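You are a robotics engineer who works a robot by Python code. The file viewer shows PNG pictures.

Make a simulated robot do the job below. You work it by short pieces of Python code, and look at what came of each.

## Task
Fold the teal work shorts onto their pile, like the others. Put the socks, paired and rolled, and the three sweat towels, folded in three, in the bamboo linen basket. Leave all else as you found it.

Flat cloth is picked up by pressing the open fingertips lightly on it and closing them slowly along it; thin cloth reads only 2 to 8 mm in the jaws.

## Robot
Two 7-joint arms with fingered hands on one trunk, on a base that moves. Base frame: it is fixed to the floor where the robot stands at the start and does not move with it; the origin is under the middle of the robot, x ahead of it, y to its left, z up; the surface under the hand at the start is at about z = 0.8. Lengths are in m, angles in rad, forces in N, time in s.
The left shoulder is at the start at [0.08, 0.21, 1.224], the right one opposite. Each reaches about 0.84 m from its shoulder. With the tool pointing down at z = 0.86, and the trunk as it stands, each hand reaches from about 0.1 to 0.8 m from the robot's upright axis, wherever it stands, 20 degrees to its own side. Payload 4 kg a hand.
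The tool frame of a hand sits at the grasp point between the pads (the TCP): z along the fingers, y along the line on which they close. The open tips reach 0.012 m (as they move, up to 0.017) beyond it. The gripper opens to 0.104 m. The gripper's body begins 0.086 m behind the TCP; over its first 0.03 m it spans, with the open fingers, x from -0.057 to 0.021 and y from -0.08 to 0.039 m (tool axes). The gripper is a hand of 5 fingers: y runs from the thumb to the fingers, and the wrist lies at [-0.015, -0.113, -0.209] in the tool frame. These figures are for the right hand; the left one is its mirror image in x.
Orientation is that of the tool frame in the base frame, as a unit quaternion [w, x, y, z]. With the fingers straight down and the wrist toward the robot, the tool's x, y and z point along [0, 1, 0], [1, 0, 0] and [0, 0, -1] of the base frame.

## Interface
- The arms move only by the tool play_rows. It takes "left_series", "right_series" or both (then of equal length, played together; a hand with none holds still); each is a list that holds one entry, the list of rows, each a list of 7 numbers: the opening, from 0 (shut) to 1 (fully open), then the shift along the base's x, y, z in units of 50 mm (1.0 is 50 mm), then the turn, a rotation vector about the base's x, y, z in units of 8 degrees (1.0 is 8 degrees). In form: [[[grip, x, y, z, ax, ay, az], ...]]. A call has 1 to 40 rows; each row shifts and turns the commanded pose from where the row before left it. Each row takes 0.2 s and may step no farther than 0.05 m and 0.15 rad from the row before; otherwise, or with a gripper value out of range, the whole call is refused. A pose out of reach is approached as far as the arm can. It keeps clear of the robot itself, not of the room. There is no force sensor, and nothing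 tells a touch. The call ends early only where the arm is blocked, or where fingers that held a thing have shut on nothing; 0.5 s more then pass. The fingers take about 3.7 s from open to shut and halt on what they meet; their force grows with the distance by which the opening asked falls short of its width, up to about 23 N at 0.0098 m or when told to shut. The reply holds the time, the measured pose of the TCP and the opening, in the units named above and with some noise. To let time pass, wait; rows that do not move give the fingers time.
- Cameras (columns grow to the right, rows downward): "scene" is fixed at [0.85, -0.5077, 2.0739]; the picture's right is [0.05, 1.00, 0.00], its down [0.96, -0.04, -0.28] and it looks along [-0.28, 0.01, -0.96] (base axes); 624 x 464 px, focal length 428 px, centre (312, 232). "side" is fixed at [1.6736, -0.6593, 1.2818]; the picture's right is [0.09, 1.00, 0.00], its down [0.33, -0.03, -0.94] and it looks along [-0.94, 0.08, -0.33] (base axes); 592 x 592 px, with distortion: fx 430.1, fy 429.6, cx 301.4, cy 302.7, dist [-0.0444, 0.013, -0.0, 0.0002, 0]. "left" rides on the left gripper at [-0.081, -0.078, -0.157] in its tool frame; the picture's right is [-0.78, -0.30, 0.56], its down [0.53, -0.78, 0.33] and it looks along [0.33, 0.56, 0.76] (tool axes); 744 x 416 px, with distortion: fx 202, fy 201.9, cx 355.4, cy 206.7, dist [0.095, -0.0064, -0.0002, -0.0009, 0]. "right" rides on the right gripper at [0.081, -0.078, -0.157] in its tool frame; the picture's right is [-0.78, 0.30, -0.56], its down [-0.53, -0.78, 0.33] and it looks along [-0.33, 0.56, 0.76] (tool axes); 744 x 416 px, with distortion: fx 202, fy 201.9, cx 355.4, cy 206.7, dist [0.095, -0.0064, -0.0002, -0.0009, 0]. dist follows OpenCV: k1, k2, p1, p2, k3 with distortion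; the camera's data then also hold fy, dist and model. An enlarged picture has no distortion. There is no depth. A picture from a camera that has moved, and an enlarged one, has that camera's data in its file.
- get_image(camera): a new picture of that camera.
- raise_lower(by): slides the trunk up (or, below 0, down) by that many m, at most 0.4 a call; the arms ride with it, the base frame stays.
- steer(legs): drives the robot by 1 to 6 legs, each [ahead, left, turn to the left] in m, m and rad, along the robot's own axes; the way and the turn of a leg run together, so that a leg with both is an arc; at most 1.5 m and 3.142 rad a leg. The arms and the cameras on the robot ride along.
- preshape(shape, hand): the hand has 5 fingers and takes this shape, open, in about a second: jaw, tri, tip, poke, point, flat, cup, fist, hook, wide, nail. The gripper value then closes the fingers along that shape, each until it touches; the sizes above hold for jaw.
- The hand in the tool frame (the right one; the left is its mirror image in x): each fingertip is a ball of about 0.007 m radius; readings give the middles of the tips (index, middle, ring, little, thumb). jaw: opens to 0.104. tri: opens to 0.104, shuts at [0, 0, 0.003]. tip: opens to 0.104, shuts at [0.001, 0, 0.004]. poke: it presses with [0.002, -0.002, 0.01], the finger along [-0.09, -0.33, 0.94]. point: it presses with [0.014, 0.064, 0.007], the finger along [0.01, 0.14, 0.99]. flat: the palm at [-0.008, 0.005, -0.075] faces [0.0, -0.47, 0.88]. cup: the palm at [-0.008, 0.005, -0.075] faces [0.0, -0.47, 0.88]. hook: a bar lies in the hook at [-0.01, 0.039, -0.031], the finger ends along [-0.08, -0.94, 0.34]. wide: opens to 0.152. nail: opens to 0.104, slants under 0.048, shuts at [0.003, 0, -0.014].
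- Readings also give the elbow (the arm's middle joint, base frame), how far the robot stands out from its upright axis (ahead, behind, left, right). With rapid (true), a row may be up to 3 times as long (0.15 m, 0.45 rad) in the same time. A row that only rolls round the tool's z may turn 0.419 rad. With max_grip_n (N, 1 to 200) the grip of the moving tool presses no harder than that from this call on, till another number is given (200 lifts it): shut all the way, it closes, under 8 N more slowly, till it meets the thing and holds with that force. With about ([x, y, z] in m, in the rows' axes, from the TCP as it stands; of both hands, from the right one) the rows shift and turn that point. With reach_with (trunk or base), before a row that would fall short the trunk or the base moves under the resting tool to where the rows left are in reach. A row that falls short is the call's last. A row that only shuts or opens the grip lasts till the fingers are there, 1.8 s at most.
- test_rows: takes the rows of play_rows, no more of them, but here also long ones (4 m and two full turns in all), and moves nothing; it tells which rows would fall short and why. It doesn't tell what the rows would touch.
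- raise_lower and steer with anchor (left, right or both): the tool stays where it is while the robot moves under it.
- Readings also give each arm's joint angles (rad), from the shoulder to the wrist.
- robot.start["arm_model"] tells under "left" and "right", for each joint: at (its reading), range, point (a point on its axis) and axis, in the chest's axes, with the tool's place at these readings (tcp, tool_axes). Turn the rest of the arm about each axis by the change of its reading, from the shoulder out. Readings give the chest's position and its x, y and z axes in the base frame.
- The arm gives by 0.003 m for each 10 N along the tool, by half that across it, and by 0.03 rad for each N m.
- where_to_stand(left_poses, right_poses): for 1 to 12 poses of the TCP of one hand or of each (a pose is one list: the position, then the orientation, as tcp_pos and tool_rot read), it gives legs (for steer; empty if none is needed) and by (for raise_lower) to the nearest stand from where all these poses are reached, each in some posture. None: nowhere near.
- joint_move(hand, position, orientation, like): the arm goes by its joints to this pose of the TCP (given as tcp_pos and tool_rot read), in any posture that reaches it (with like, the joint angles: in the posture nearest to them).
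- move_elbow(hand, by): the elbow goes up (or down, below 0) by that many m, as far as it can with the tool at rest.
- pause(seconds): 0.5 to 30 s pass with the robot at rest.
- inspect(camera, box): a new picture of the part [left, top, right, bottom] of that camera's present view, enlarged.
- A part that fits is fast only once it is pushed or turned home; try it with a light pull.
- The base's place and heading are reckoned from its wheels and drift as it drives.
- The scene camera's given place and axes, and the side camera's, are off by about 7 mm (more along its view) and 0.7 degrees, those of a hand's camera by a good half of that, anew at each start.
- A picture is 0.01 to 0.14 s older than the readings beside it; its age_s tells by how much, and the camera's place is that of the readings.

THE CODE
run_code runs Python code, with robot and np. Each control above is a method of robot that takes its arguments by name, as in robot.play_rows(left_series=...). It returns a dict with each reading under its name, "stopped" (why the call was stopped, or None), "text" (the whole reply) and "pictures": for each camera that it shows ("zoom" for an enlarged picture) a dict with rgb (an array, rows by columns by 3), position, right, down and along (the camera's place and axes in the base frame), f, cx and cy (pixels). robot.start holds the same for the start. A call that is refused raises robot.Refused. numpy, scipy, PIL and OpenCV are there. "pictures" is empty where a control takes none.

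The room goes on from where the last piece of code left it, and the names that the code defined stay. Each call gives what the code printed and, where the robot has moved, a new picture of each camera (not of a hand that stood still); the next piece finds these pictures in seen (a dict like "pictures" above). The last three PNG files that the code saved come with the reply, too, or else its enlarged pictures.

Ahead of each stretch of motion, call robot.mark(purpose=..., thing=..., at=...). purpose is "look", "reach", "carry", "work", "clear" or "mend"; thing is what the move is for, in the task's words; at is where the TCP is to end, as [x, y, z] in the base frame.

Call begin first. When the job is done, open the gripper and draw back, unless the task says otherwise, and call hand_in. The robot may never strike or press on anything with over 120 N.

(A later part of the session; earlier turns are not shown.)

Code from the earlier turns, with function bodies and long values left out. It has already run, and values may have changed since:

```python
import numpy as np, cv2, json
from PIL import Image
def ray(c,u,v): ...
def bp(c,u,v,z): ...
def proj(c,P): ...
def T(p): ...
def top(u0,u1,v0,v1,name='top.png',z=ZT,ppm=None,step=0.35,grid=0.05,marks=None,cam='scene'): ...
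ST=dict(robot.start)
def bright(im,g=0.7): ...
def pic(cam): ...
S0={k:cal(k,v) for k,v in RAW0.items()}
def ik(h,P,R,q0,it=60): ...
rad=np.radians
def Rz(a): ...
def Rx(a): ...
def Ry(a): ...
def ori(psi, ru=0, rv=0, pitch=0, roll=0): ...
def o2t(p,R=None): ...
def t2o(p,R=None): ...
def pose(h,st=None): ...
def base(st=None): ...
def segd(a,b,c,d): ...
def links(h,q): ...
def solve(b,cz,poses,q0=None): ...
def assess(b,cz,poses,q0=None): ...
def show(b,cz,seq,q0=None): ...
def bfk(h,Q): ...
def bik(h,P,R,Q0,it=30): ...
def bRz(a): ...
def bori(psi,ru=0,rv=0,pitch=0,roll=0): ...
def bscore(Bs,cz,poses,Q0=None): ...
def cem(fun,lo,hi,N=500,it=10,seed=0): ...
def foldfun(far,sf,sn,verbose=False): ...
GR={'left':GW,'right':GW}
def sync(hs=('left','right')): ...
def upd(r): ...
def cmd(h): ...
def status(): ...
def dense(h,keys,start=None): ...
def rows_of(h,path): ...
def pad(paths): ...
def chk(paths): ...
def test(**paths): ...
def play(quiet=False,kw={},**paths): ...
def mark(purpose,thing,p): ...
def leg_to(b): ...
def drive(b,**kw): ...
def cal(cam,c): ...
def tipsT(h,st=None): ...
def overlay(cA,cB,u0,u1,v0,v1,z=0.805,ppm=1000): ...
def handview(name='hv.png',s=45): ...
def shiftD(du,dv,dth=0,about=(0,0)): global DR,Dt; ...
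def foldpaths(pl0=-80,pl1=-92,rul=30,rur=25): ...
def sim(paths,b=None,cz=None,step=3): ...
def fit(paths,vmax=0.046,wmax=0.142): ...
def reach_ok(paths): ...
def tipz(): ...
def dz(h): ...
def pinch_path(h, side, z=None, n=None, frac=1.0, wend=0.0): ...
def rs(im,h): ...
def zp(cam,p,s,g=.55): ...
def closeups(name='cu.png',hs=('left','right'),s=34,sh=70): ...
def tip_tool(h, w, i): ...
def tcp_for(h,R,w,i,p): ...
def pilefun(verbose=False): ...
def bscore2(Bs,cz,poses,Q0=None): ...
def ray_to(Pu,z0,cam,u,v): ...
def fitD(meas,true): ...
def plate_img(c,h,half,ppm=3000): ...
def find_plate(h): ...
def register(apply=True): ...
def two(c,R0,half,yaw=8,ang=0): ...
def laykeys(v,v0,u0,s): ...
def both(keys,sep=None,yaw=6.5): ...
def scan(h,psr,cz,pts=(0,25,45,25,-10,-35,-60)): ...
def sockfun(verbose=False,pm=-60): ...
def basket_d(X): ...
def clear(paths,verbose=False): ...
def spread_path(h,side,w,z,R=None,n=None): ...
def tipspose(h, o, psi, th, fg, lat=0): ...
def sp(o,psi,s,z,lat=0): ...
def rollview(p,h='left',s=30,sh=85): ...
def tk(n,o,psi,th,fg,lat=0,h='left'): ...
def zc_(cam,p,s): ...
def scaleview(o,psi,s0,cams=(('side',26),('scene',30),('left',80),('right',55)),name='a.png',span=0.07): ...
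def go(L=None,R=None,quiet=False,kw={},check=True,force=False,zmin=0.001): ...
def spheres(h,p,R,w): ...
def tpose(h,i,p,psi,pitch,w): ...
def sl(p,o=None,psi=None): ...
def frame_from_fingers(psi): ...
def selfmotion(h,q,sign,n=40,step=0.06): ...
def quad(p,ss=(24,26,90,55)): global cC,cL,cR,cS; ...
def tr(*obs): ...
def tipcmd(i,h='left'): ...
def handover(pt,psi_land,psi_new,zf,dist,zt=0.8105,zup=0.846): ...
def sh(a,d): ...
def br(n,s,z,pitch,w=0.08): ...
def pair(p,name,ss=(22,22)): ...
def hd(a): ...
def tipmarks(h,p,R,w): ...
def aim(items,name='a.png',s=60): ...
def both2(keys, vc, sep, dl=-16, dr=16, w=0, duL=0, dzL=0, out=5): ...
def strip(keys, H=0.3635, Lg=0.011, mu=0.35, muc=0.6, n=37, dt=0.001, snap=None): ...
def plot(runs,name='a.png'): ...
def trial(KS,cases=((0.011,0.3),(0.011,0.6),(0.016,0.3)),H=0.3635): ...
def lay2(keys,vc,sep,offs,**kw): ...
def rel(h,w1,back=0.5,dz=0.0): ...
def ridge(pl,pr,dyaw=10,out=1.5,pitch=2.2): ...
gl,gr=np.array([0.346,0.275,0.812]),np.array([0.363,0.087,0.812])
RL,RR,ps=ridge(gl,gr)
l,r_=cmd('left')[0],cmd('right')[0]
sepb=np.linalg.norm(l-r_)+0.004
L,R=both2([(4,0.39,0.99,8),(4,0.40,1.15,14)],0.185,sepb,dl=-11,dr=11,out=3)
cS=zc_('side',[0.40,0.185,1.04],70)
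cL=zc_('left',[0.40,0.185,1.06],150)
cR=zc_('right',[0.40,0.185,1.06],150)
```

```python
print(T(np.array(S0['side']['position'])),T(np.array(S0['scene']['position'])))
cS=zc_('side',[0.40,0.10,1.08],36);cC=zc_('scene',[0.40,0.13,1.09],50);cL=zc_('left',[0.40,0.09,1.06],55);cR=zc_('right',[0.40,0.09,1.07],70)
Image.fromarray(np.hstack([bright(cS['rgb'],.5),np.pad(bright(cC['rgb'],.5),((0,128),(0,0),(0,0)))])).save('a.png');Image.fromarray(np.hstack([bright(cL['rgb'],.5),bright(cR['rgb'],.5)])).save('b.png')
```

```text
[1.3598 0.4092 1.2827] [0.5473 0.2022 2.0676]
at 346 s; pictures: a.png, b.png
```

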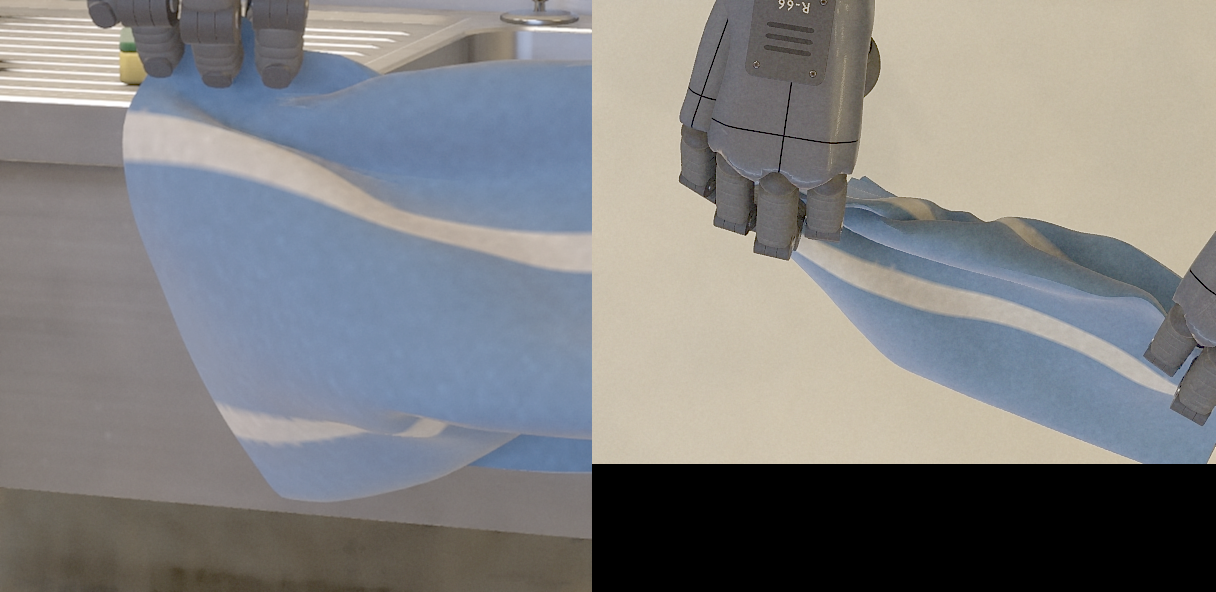

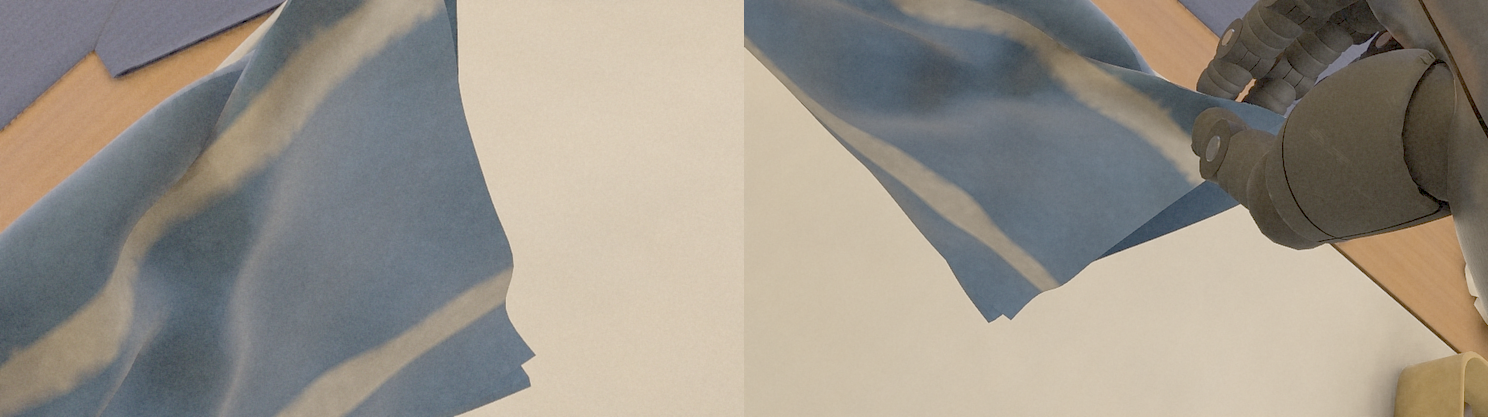

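```python
print('near ply R corner',tr((cL,535,355),(cR,1011-744,320)),'lobe tip',tr((cL,530,386),(cR,989-744,322),(cS,285,497)))
cS=zc_('side',[0.40,0.29,1.08],36);cC=zc_('scene',[0.40,0.29,1.09],50);cL=zc_('left',[0.40,0.30,1.06],70);cR=zc_('right',[0.40,0.30,1.07],60)
Image.fromarray(np.hstack([bright(cS['rgb'],.5),np.pad(bright(cC['rgb'],.5),((0,128),(0,0),(0,0)))])).save('a.png');Image.fromarray(np.hstack([bright(cL['rgb'],.5),bright(cR['rgb'],.5)])).save('b.png')
```

```text
near ply R corner (array([0.368 , 0.0876, 1.0184]), [0.0007, 0.0007]) lobe tip (array([0.3666, 0.0899, 1.0098]), [0.002, 0.003, 0.0045])
at 346 s; pictures: a.png, b.png
```

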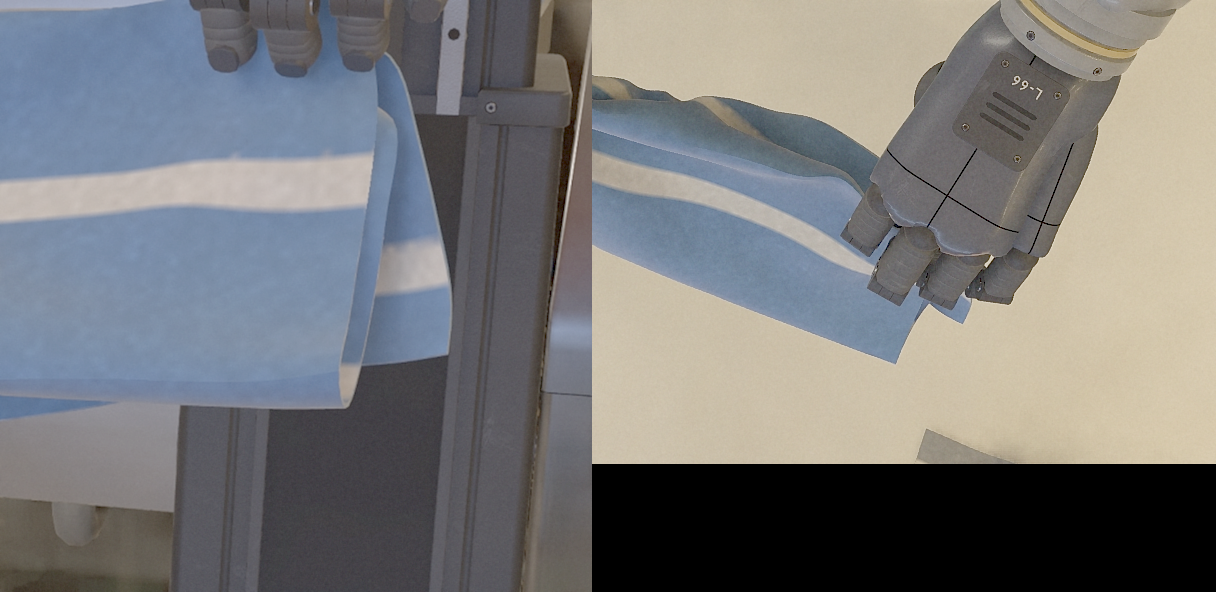

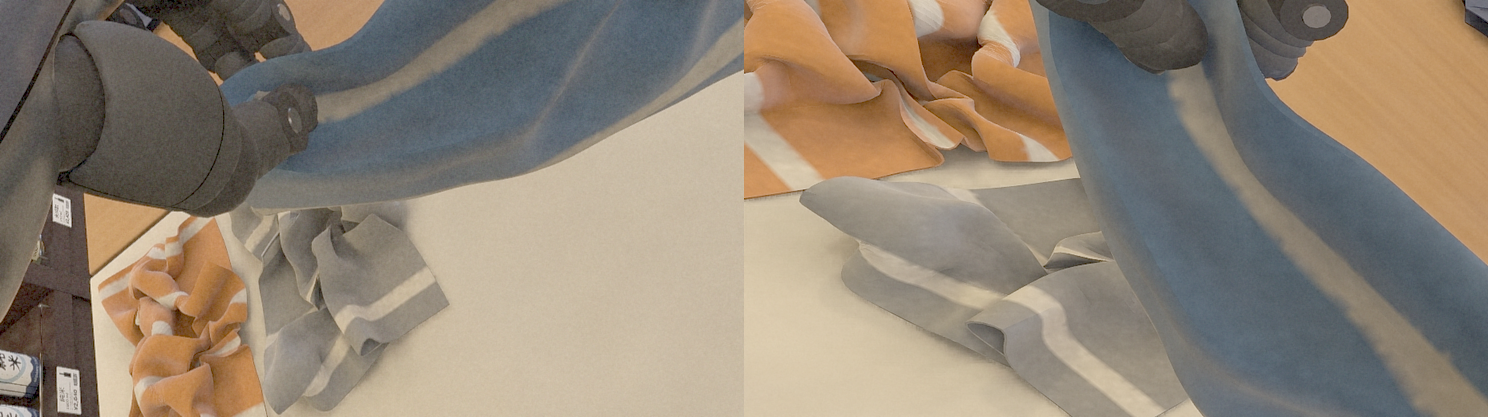

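```python
print('far fold L',tr((cS,348,407),(cC,896-592,363)),'near ply L corner',tr((cS,448,354),(cC,964-592,324)),'inner top',tr((cS,385,110),(cC,925-592,305)))
print(pose('left')[0],pose('right')[0])
```

```text
far fold L (array([0.4582, 0.3111, 1.0641]), [0.0012, 0.0012]) near ply L corner (array([0.4294, 0.3337, 1.0736]), [0.0001, 0.0001]) inner top (array([0.4349, 0.3095, 1.1368]), [0.0037, 0.0037])
[0.399  0.2783 1.1503] [0.3984 0.091  1.1502]
at 346 s; pictures: none, as the robot has not moved
```

```python
mark('mend','blue sweat towel',[0.43,0.18,0.825])
Kk=[(5,0.285,0.985,0),(3,0.335,0.925,0),(3,0.39,0.885,0),(3,0.435,0.85,0),(2,0.46,0.824,0)]
L,R=lay2(Kk,0.18,0.186,[(-0.01,-0.025),(-0.012,-0.03),(-0.022,-0.022),(-0.028,-0.012),(-0.03,-0.002)],dl=-11,dr=11,out=3)
P=fit({'left':dense('left',L),'right':dense('right',R)});sim(P)
r=go(L=L,R=R,zmin=-0.002)
L=[(4,rel('left',0.034,back=-0.5,dz=0.002),None,0.034),(3,rel('left',0.034,back=-0.5,dz=0.07)+[-0.01,0.02,0],ori(-20,pitch=4),0.036)]
R=[(4,rel('right',0.034,back=-0.5,dz=0.002),None,0.034),(3,rel('right',0.034,back=-0.5,dz=0.07)+[-0.01,-0.02,0],ori(20,pitch=4),0.036)]
r=go(L=L,R=R,zmin=-0.002)
top(0.22,0.56,0.0,0.38,'t.png',ppm=2400,grid=0.02,z=0.808)
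Image.fromarray(zp('side',[0.39,0.19,0.82],62)).save('a.png')
```

```text
2 {'left': (0.0, 0.36, 5.0, 1.79, 1.05), 'right': (0.0, 0.53, 3.0, 2.04, 1.21), 'gap': 0.025}
5 {'left': (0.0, 0.51, 5.0, 1.79, 1.01), 'right': (0.0, 0.52, 3.0, 2.05, 1.17), 'gap': 0.028}
8 {'left': (0.0, 0.77, 5.0, 1.52, 1.01), 'right': (0.0, 0.75, 0.0, 1.78, 1.13), 'gap': 0.03}
11 {'left': (0.0, 0.93, 5.0, 1.28, 1.03), 'right': (0.0, 0.9, 0.0, 1.51, 1.11), 'gap': 0.03}
14 {'left': (0.0, 1.01, 3.0, 1.05, 1.04), 'right': (0.0, 1.01, 2.0, 1.24, 1.1), 'gap': 0.029}
16 {'left': (0.0, 0.85, 3.0, 0.88, 1.05), 'right': (0.0, 1.02, 3.0, 1.06, 1.09), 'gap': 0.029}
left p [0.4291 0.2732 0.8228] err mm [-0.9  0.2  0.8] ang 0.2 w 0.0076 q [-0.014, 0.759, -0.892, 0.92, 0.298, -0.864, 0.536]
right p [0.4583 0.0864 0.8243] err mm [-1.7 -0.6  0.3] ang 0.1 w 0.0111 q [0.737, 1.096, -1.77, 1.098, 0.869, -0.586, 0.618]
base [-0.183  0.252  4.882] cz 1.2697 t 349.9 stopped None
left p [0.4321 0.2907 0.8928] err mm [-0.7  0.2  0.8] ang 0.3 w 0.0342 q [0.129, 0.789, -0.932, 1.15, 0.4, -0.977, 0.323]
right p [0.4613 0.0684 0.8946] err mm [-1.5 -1.   0.6] ang 0.3 w 0.0335 q [0.852, 1.243, -1.777, 1.264, 1.04, -0.595, 0.391]
base [-0.183  0.252  4.882] cz 1.269 t 352.6 stopped None
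at 353 s; pictures: scene, right, left, side, t.png, a.png
```

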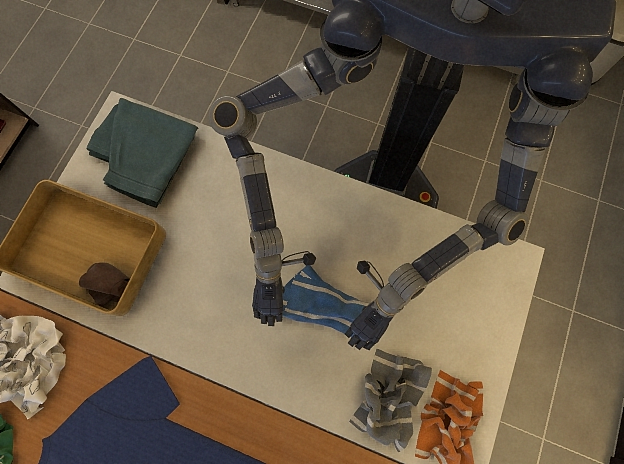

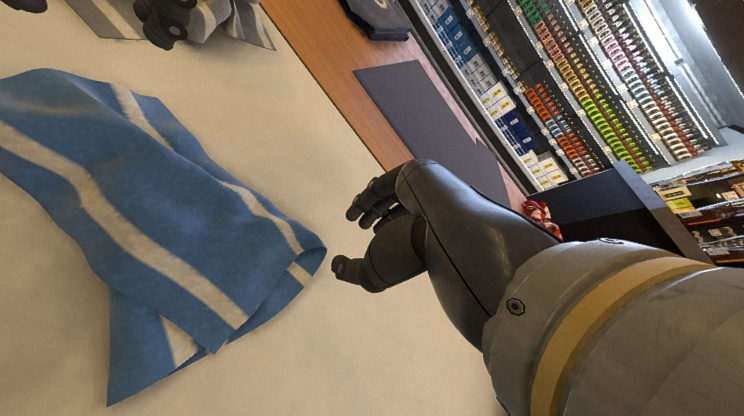

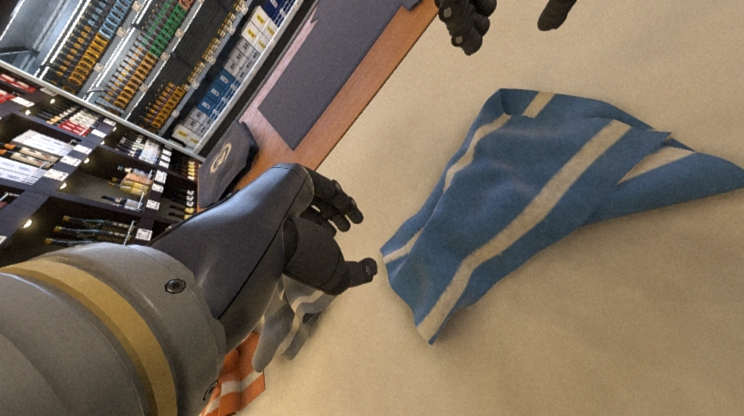

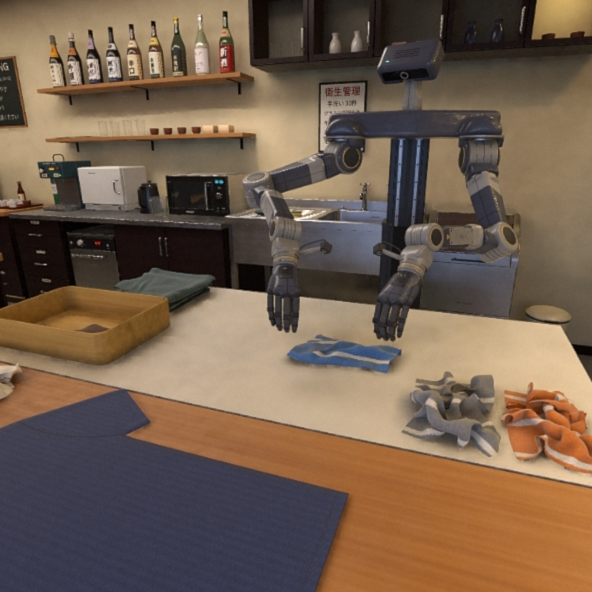

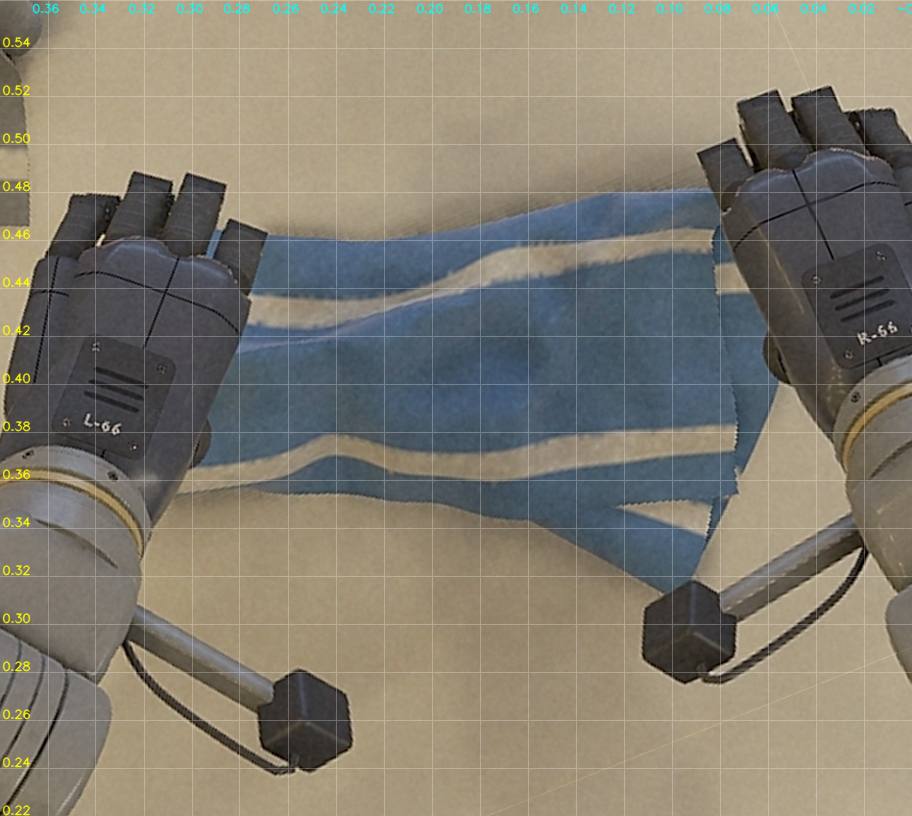

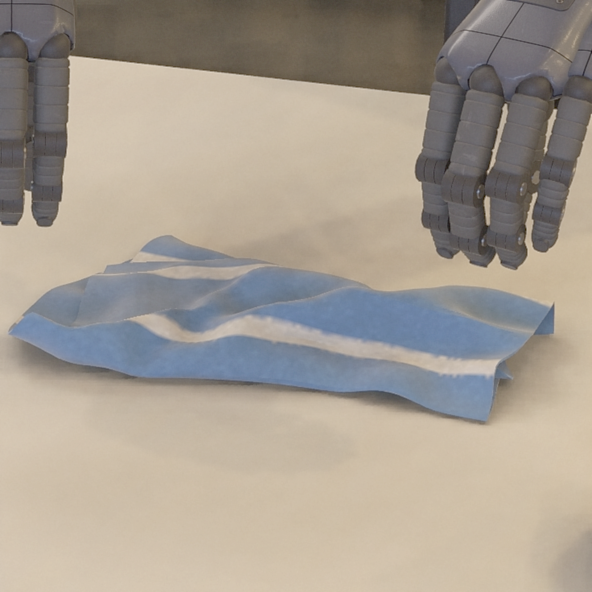

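```python
cS=zc_('side',[0.36,0.32,0.81],22);cL=zc_('left',[0.36,0.31,0.81],60);cR=zc_('right',[0.36,0.31,0.81],50)
dL=zc_('left',[0.35,0.09,0.81],50);dR=zc_('right',[0.36,0.09,0.81],100)
Image.fromarray(bright(cS['rgb'],.6)).save('a.png');Image.fromarray(np.vstack([np.hstack([bright(cL['rgb'],.6),bright(cR['rgb'],.6)]),np.hstack([bright(dL['rgb'],.6),bright(dR['rgb'],.6)])])).save('b.png')
```

```text
at 353 s; pictures: a.png, b.png
```

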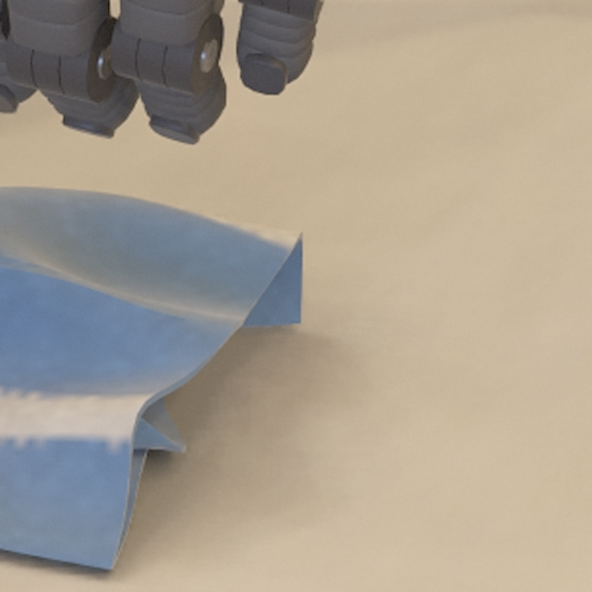

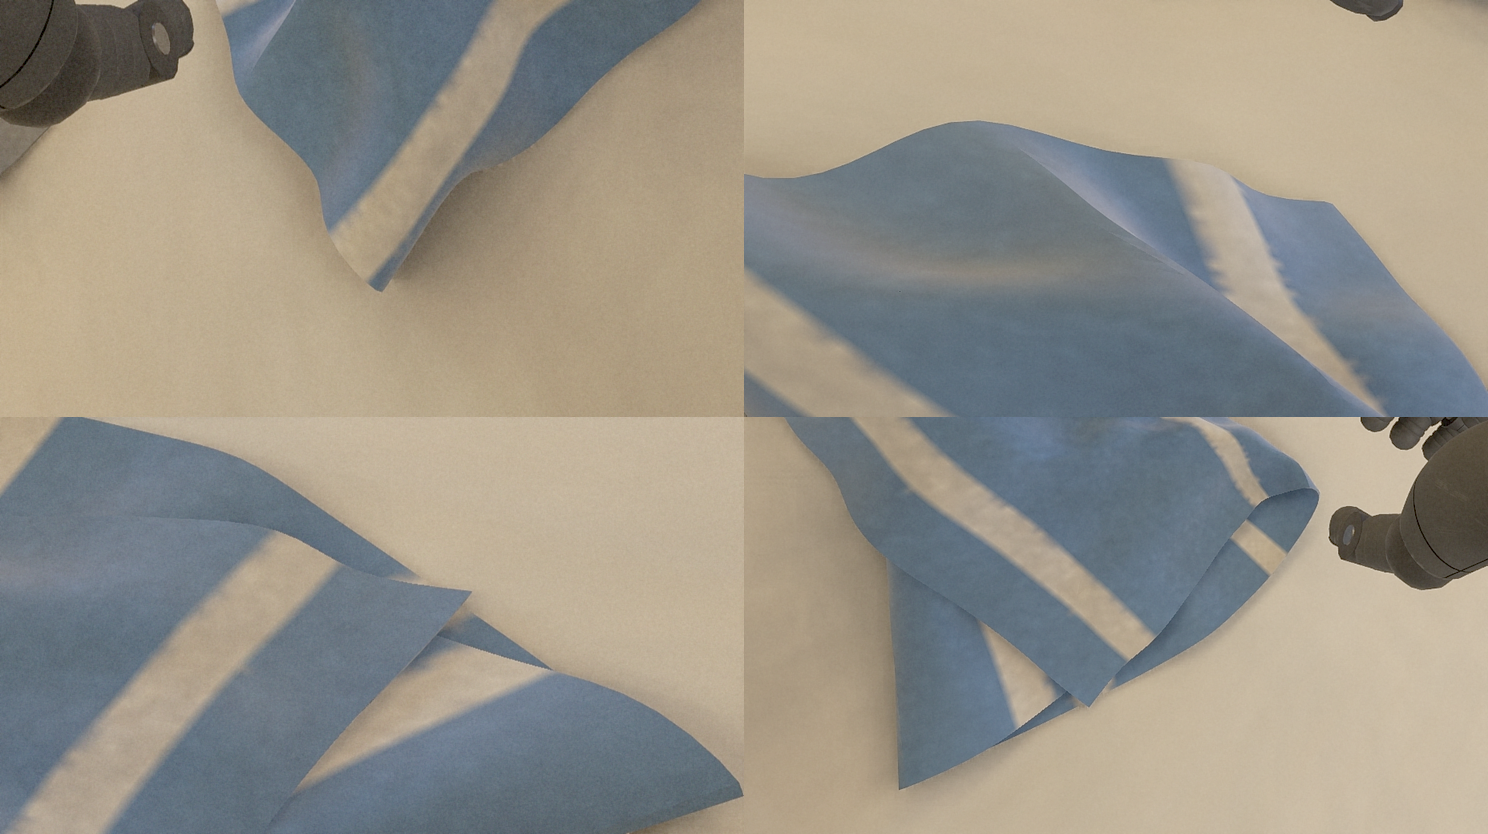

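```python
print('L bend',tr((cS,301,234),(cL,381,291)))
print('L corner (z=.802)',T(bp(cS,299,323,0.802)).round(4))
print('L side1',tr((cS,243,324),(cL,316,175)))
print('inner L corner',T(bp(cS,184,450,0.806)).round(4),'fold L',T(bp(cS,112,570,0.803)).round(4))
print('R corner',tr((dL,471,591-417),(dR,1089-744,708-417)))
print('R stripe near',tr((dL,341,563-417),(dR,1129-744,660-417)))
print('R stripe far',tr((dL,279,531-417),(dR,1155-744,641-417)))
print('inner stripe a',tr((dL,556,672-417),(dR,1016-744,727-417)))
print('inner stripe at edge',tr((dL,300,792-417),(dR,980-744,621-417)))
print('lobe',tr((dL,743,793-417),(dR,899-744,789-417)))
```

```text
L bend (array([0.3474, 0.3204, 0.8166]), [0.0009, 0.0009])
L corner (z=.802) [0.3562 0.3213 0.802 ]
L side1 (array([0.3791, 0.315 , 0.8117]), [0.0018, 0.0018])
inner L corner [0.4231 0.3091 0.806 ] fold L [0.4661 0.3032 0.803 ]
R corner (array([0.3471, 0.0697, 0.7986]), [0.0001, 0.0001])
R stripe near (array([0.3661, 0.0719, 0.8014]), [0.0005, 0.0005])
R stripe far (array([0.3773, 0.0701, 0.8047]), [0.0, 0.0])
inner stripe a (array([0.3297, 0.0852, 0.8036]), [0.0005, 0.0005])
inner stripe at edge (array([0.3433, 0.1232, 0.8064]), [0.0006, 0.0006])
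lobe (array([0.3025, 0.097 , 0.803 ]), [0.0002, 0.0002])
at 353 s; pictures: none, as the robot has not moved
```

```python
def ppose(h,th,psi,w,zt,zf,out=0):
    # hand pose from the thumb tip's place (xy), heading, opening and the heights of the tip middles
    d=max(w,0.007)+0.015;pt=np.degrees((zf-zt+0.0013)/d)
    R=Rz(rad(psi))@ori(0,ru=(-out if h=='left' else out),pitch=pt)
    return np.array([th[0],th[1],zt])-R@tip_tool(h,max(w,0.007),4),R,w
def pinch2(h,th,psi,w0,zt,zf,side,out=0,n=None):
    n=n or max(6,int(round(w0/0.004)));o=[]
    for i in range(1,n+1):
        w=w0*(1-i/n);t=np.array(th[:2])+hd(psi)[:2]*(w0-max(w,0.007))*(1+side)/2
        o.append(ppose(h,t,psi,w,zt,zf,out))
    return o+[o[-1]]*2
def down2(specs,n=(5,2,2),hover=0.04):
    K={}
    for h,(th,psi,w,zt,zf,side,out) in specs.items():
        p,R,w=ppose(h,th,psi,w,zt,zf,out);K[h]=[(n[0],p+[0,0,hover],R,w),(n[1],p+[0,0,0.011],R,w),(n[2],p,R,w)]
    return K
def close2(specs,f=12):
    n=max(6,int(round(max(s[2] for s in specs.values())/0.004)))
    P={h:pinch2(h,*s,n=n) for h,s in specs.items()};G,Z,B=clear(P);assert G.min()>0.005,G.min()
    return play(**P,kw=dict(max_grip_n=f))
SP={'left':([0.434,0.226],-30,0.036,0.8098,0.8085,-1,3),'right':([0.449,0.094],22,0.040,0.8092,0.8085,-1,3)}
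K=down2(SP,n=(4,2,2),hover=0.045)
P=fit({h:dense(h,K[h]) for h in K});print(clear(P)[0].round(3))
r=go(L=K['left'],R=K['right'],zmin=-0.003);print(tipsT('left').round(4),tipsT('right').round(4))
close2(SP)
l,r_=cmd('left')[0],cmd('right')[0];print(l,r_)
r=go(L=[(4,l+[-0.03,0,0.08],ori(-30,ru=-4,pitch=4),0)],R=[(4,r_+[-0.04,-0.004,0.08],ori(24,ru=4,pitch=4),0)],zmin=-0.003)
closeups(s=44,sh=100)
```

```text
[0.053 0.028 0.01  0.004 0.004 0.004 0.004 0.004]
Traceback (most recent call last):
  File "code146", line 24, in <module>
    r=go(L=K['left'],R=K['right'],zmin=-0.003);print(tipsT('left').round(4),tipsT('right').round(4))
  File "code65", line 7, in go
    if not force and (G.min()<0.008 or Z.min()<zmin or Bk.min()<0.004): raise RuntimeError(f'clearance: hands {G.min():.3f}@{G.argmin()} table {Z.min():.3f}@{Z.argmin()} basket {Bk.min():.3f}@{Bk.argmin()}; nothing moved')
                                                                        ^^^^^^^^^^^^^^^^^^^^^^^^^^^^^^^^^^^^^^^^^^^^^^^^^^^^^^^^^^^^^^^^^^^^^^^^^^^^^^^^^^^^^^^^^^^^^^^^^^^^^^^^^^^^^^^^^^^^^^^^^^^^^^^^^^^^^^^^^^^^^^^^^^^^^^
RuntimeError: clearance: hands 0.004@3 table 0.015@7 basket 0.341@7; nothing moved
at 353 s; pictures: none, as the robot has not moved
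```

```python
SP={'left':([0.433,0.228],-24,0.036,0.8096,0.8085,-1,7),'right':([0.449,0.092],16,0.040,0.8092,0.8085,-1,7)}
K=down2(SP,n=(4,2,2),hover=0.045)
P=fit({h:dense(h,K[h]) for h in K});print(clear(P)[0].round(3));print(clear({h:pinch2(h,*s,n=10) for h,s in SP.items()})[0].round(3))
r=go(L=K['left'],R=K['right'],zmin=-0.003);print(tipsT('left').round(4),tipsT('right').round(4))
close2(SP)
l,r_=cmd('left')[0],cmd('right')[0];print(l,r_)
r=go(L=[(4,l+[-0.03,0,0.08],ori(-24,ru=-7,pitch=4),0)],R=[(4,r_+[-0.04,-0.004,0.08],ori(18,ru=7,pitch=4),0)],zmin=-0.003)
closeups(s=44,sh=100)
```

```text
[0.057 0.034 0.019 0.014 0.014 0.014 0.014 0.014]
[0.015 0.016 0.017 0.018 0.019 0.021 0.022 0.023 0.023 0.023 0.023 0.023]
left p [0.4567 0.2181 0.8153] err mm [-0.   0.2  2.6] ang 0.3 w 0.0349 q [-0.216, 0.939, -0.808, 0.508, 0.723, -0.67, 0.079]
right p [0.4741 0.0983 0.8138] err mm [-1.7 -0.9  1.3] ang 0.2 w 0.0377 q [0.663, 1.089, -1.737, 0.927, 1.23, -0.497, 0.239]
base [-0.183  0.252  4.882] cz 1.269 t 354.6 stopped None
[[0.4768 0.2023 0.8116]
 [0.4837 0.2176 0.81  ]
 [0.4914 0.2332 0.8118]
 [0.4995 0.2476 0.8221]
 [0.4322 0.2285 0.8125]] [[0.4975 0.1113 0.8111]
 [0.5015 0.0953 0.8088]
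 [0.5074 0.0784 0.8108]
 [0.5135 0.0635 0.8205]
 [0.4484 0.0922 0.8101]]
left p [0.4435 0.2233 0.8147] err mm [ 0.  -0.5  2. ] ang 0.2 w 0.0 q [-0.152, 0.873, -0.831, 0.646, 0.653, -0.7, 0.136]
right p [0.4578 0.0938 0.8131] err mm [-2.1 -0.9  0.6] ang 0.3 w 0.0087 q [0.74, 1.072, -1.763, 1.025, 1.138, -0.487, 0.312]
base [-0.183  0.252  4.882] cz 1.2689 t 357.5 stopped None
[0.4435 0.2238 0.8127] [0.4599 0.0947 0.8125]
STOPPED stopped in row 3 (left hand): the held thing left the tool; the commanded pose is now the measured one clock: 358.6
left_tcp_pos: [0.7398, -0.4319, 0.8586]
left_tool_rot: [0.052, 0.932, 0.355, -0.043]
left_grip_width: 0.0
left_shape: jaw
left_fingertips: [[-0.0059, 0.0015, 0.0041], [0.0111, 0.0023, 0.0033], [0.0278, 0.0033, -0.0002], [0.0428, 0.0055, -0.0115], [0.0023, -0.0073, 0.004]]
left_joint angles: [-0.026, 0.803, -0.892, 0.958, 0.524, -0.82, 0.284]
left_elbow: [0.544, -0.042, 1.051]
right_tcp_pos: [0.6935, -0.5565, 0.8587]
right_tool_rot: [-0.012, 0.751, 0.657, 0.068]
right_grip_width: 0.008
right_shape: jaw
right_fingertips: [[0.0057, 0.0101, 0.0034], [-0.0121, 0.0115, 0.0045], [-0.0282
left p [0.4264 0.2238 0.8586] err mm [0. 0. 0.] ang 0.0 w 0.0 q [-0.026, 0.803, -0.892, 0.958, 0.524, -0.82, 0.284]
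right p [0.4359 0.0912 0.8587] err mm [0. 0. 0.] ang 0.0 w 0.008 q [0.888, 1.127, -1.789, 1.283, 0.977, -0.545, 0.475]
base [-0.183  0.252  4.882] cz 1.2683 t 358.6 stopped stopped in row 3 (left hand): the held thing left the tool; the commanded pose is now the measured one
Traceback (most recent call last):
  File "code147", line 7, in <module>
    r=go(L=[(4,l+[-0.03,0,0.08],ori(-24,ru=-7,pitch=4),0)],R=[(4,r_+[-0.04,-0.004,0.08],ori(18,ru=7,pitch=4),0)],zmin=-0.003)
  File "code65", line 9, in go
    return play(quiet=quiet,kw=kw,**paths)
  File "code13", line 50, in play
    print('STOPPED',r['stopped'],r['text'][:600]);sync(paths.keys());status();raise RuntimeError('stopped')
                                                                              ^^^^^^^^^^^^^^^^^^^^^^^^^^^^^
RuntimeError: stopped
at 359 s; pictures: scene, right, left, side
```

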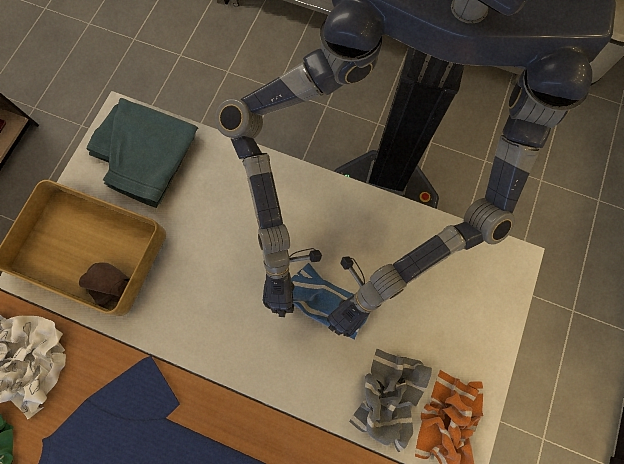

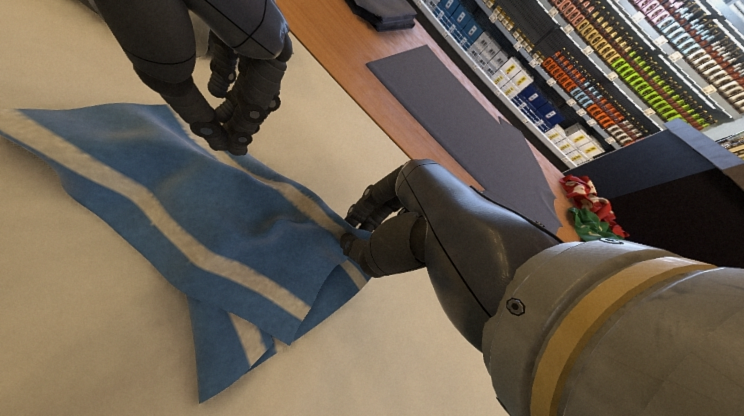

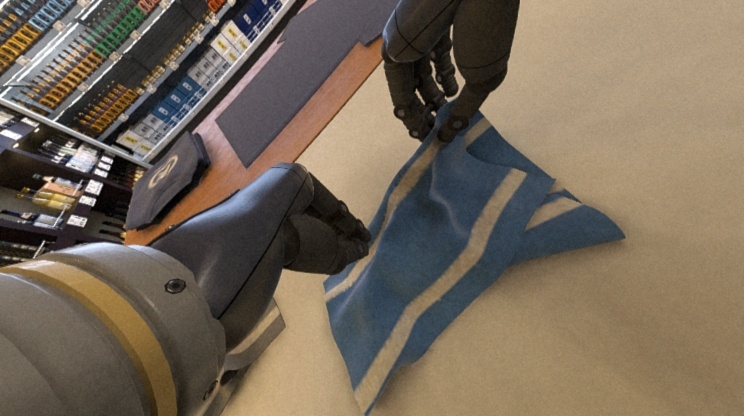

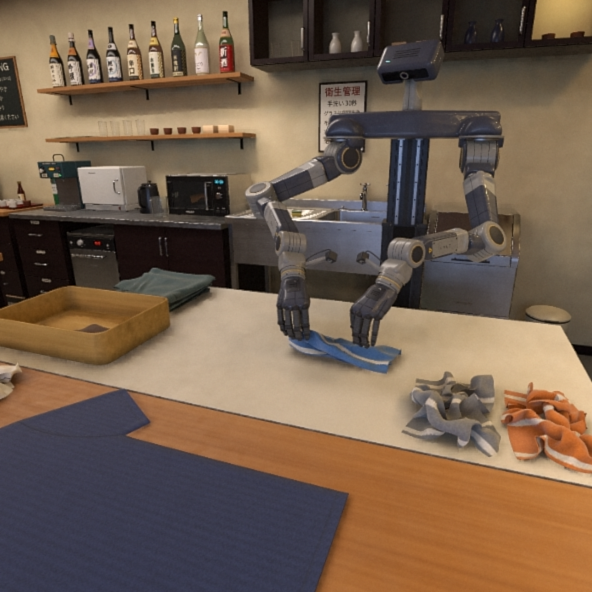

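```python
GR['left']=0.0;GR['right']=0.0
L=[(4,[0.38,0.33,0.93],ori(-25,pitch=10),0.03),(5,[0.30,0.42,0.98],ori(-30,pitch=15),0.04)]
R=[(4,[0.42,0.115,1.02],ori(16,ru=3,pitch=10),0),(5,[0.38,0.15,1.21],ori(12,pitch=16),0)]
r=go(L=L,R=R)
pc=np.array([0.38,0.15,1.03])
cS=zc_('side',pc,95);cL=zc_('left',[0.38,0.15,0.95],130);cR=zc_('right',[0.38,0.15,1.05],110)
Image.fromarray(bright(cS['rgb'],.7)).save('a.png');Image.fromarray(np.vstack([bright(cL['rgb'],.6),bright(cR['rgb'],.6)])).save('b.png')
```

```text
left p [0.2995 0.4203 0.9796] err mm [-0.5  0.3 -0.4] ang 0.3 w 0.0392 q [0.906, 0.351, -0.983, 1.937, 0.653, -1.25, -0.346]
right p [0.38   0.1499 1.2095] err mm [ 0.  -0.1 -0.5] ang 0.2 w 0.008 q [0.871, 1.717, -1.239, 1.871, 1.075, -1.265, 0.951]
base [-0.183  0.252  4.882] cz 1.2677 t 364.1 stopped None
at 367 s; pictures: scene, right, left, side, a.png, b.png
```

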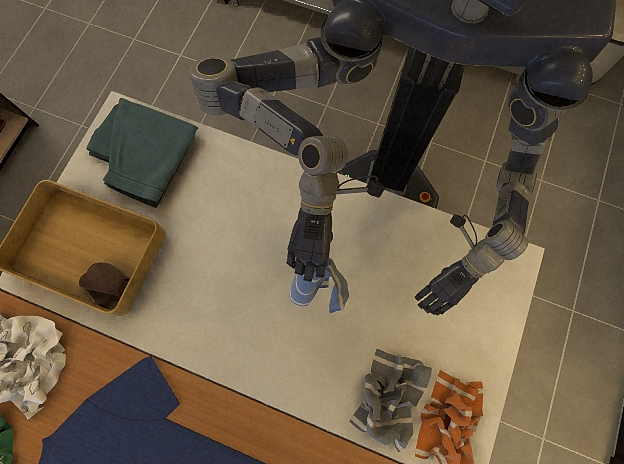

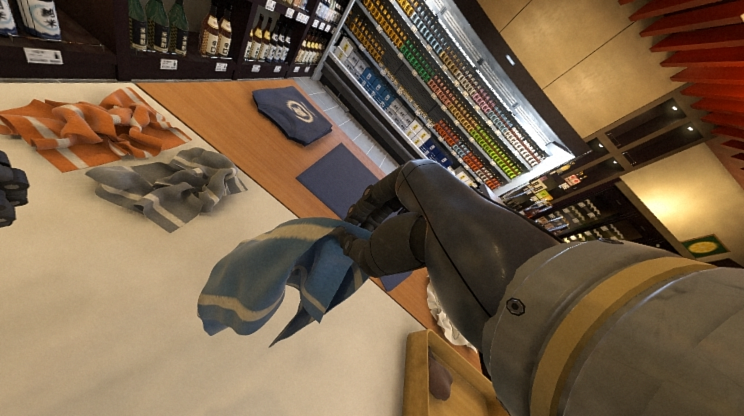

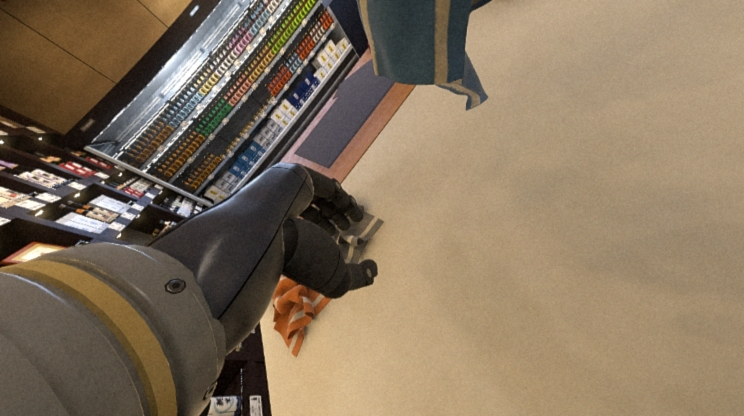

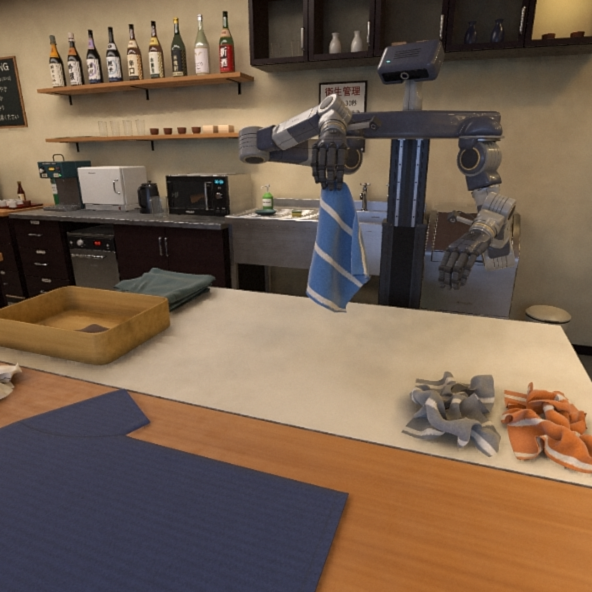

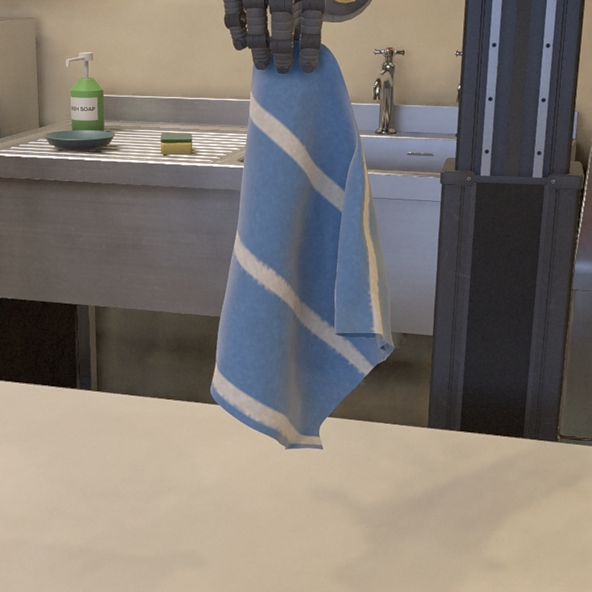

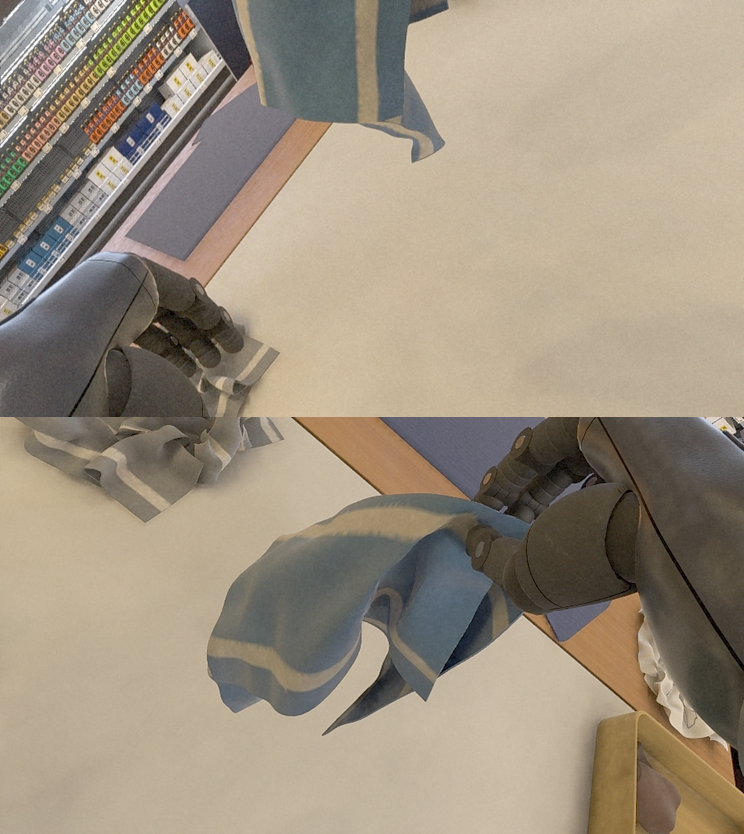

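```python
cC=zc_('scene',[0.40,0.16,1.0],40);Image.fromarray(bright(cC['rgb'],.6)).save('c.png')
print('far-left corner',tr((cS,322,448),(cL,412,163),(cR,323,735-417)))
print('near-left',tr((cS,335,333),(cL,262,106)))
print('near-right',tr((cR,428,701-417),(cL,449,10)))
```

```text
far-left corner (array([0.3682, 0.1427, 0.901 ]), [0.0284, 0.0262, 0.0495])
near-left (array([0.4575, 0.2056, 1.0178]), [0.0109, 0.0109])
near-right (array([0.4178, 0.0252, 0.9421]), [0.0081, 0.0081])
at 369 s; pictures: c.png
```

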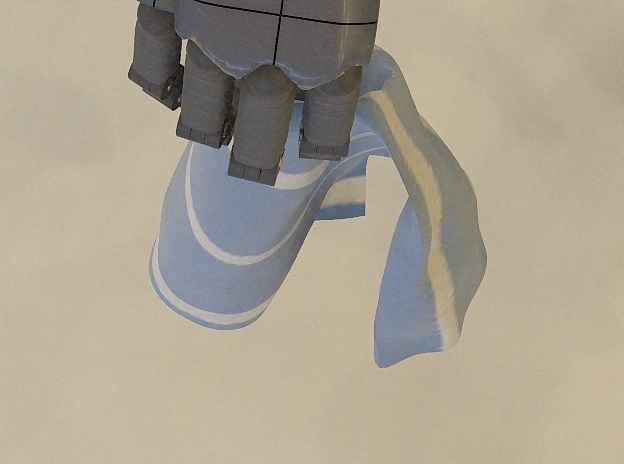

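```python
pq=np.array([0.37,0.20,1.0])
cS=zc_('side',pq,55);cC=zc_('scene',pq,42);cL=zc_('left',pq,75);cR=zc_('right',pq,85)
Image.fromarray(np.hstack([bright(cS['rgb'],.6),np.pad(bright(cC['rgb'],.6),((0,128),(0,0),(0,0)))])).save('a.png')
Image.fromarray(np.hstack([bright(cL['rgb'],.5),bright(cR['rgb'],.5)])).save('b.png')
```

```text
at 369 s; pictures: a.png, b.png
```

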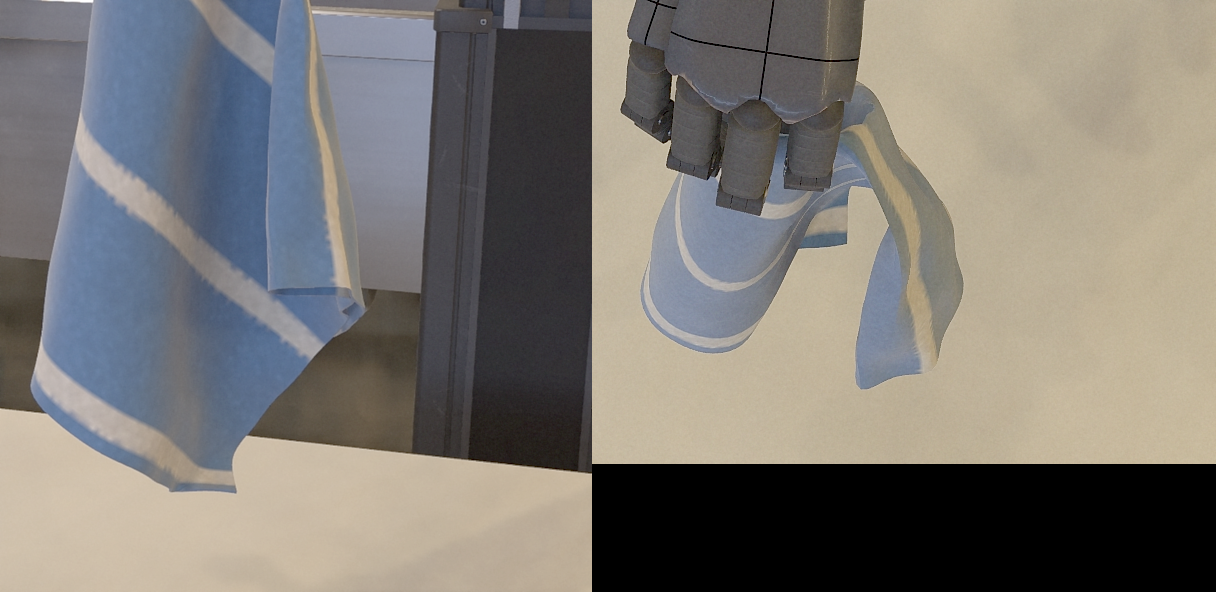

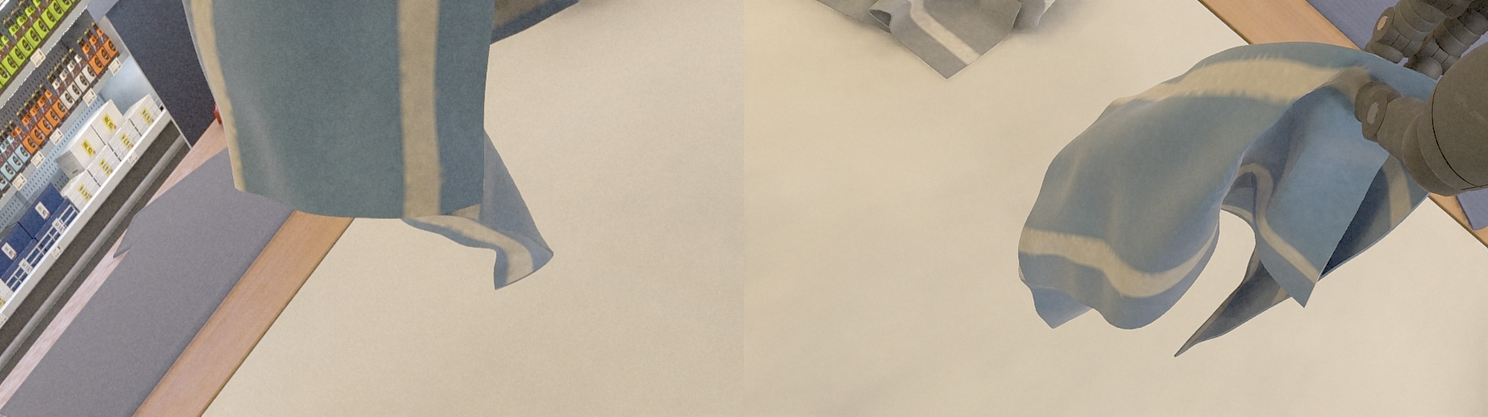

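```python
def epi(ca,pa,cb,im,zs,col):
    o,d=ray(ca,*pa)
    for t in np.linspace(0.1,0.6,120):
        q=proj(cb,o+d*t)
        if np.abs(q).max()<2000: cv2.circle(im,tuple(map(int,q)),1,col,-1)
iS,iC,iR=[bright(c['rgb'],.55).copy() for c in(cS,cC,cR)]
for pa,col in(((484,204),(255,0,0)),((422,216),(0,255,0)),((238,190),(255,255,0)),((496,289),(255,0,255))):
    for cb,im in((cS,iS),(cC,iC),(cR,iR)):epi(cL,pa,cb,im,None,col)
Image.fromarray(np.hstack([iS,np.pad(iC,((0,128),(0,0),(0,0)))])).save('a.png');Image.fromarray(iR).save('b.png')
```

```text
at 369 s; pictures: a.png, b.png
```

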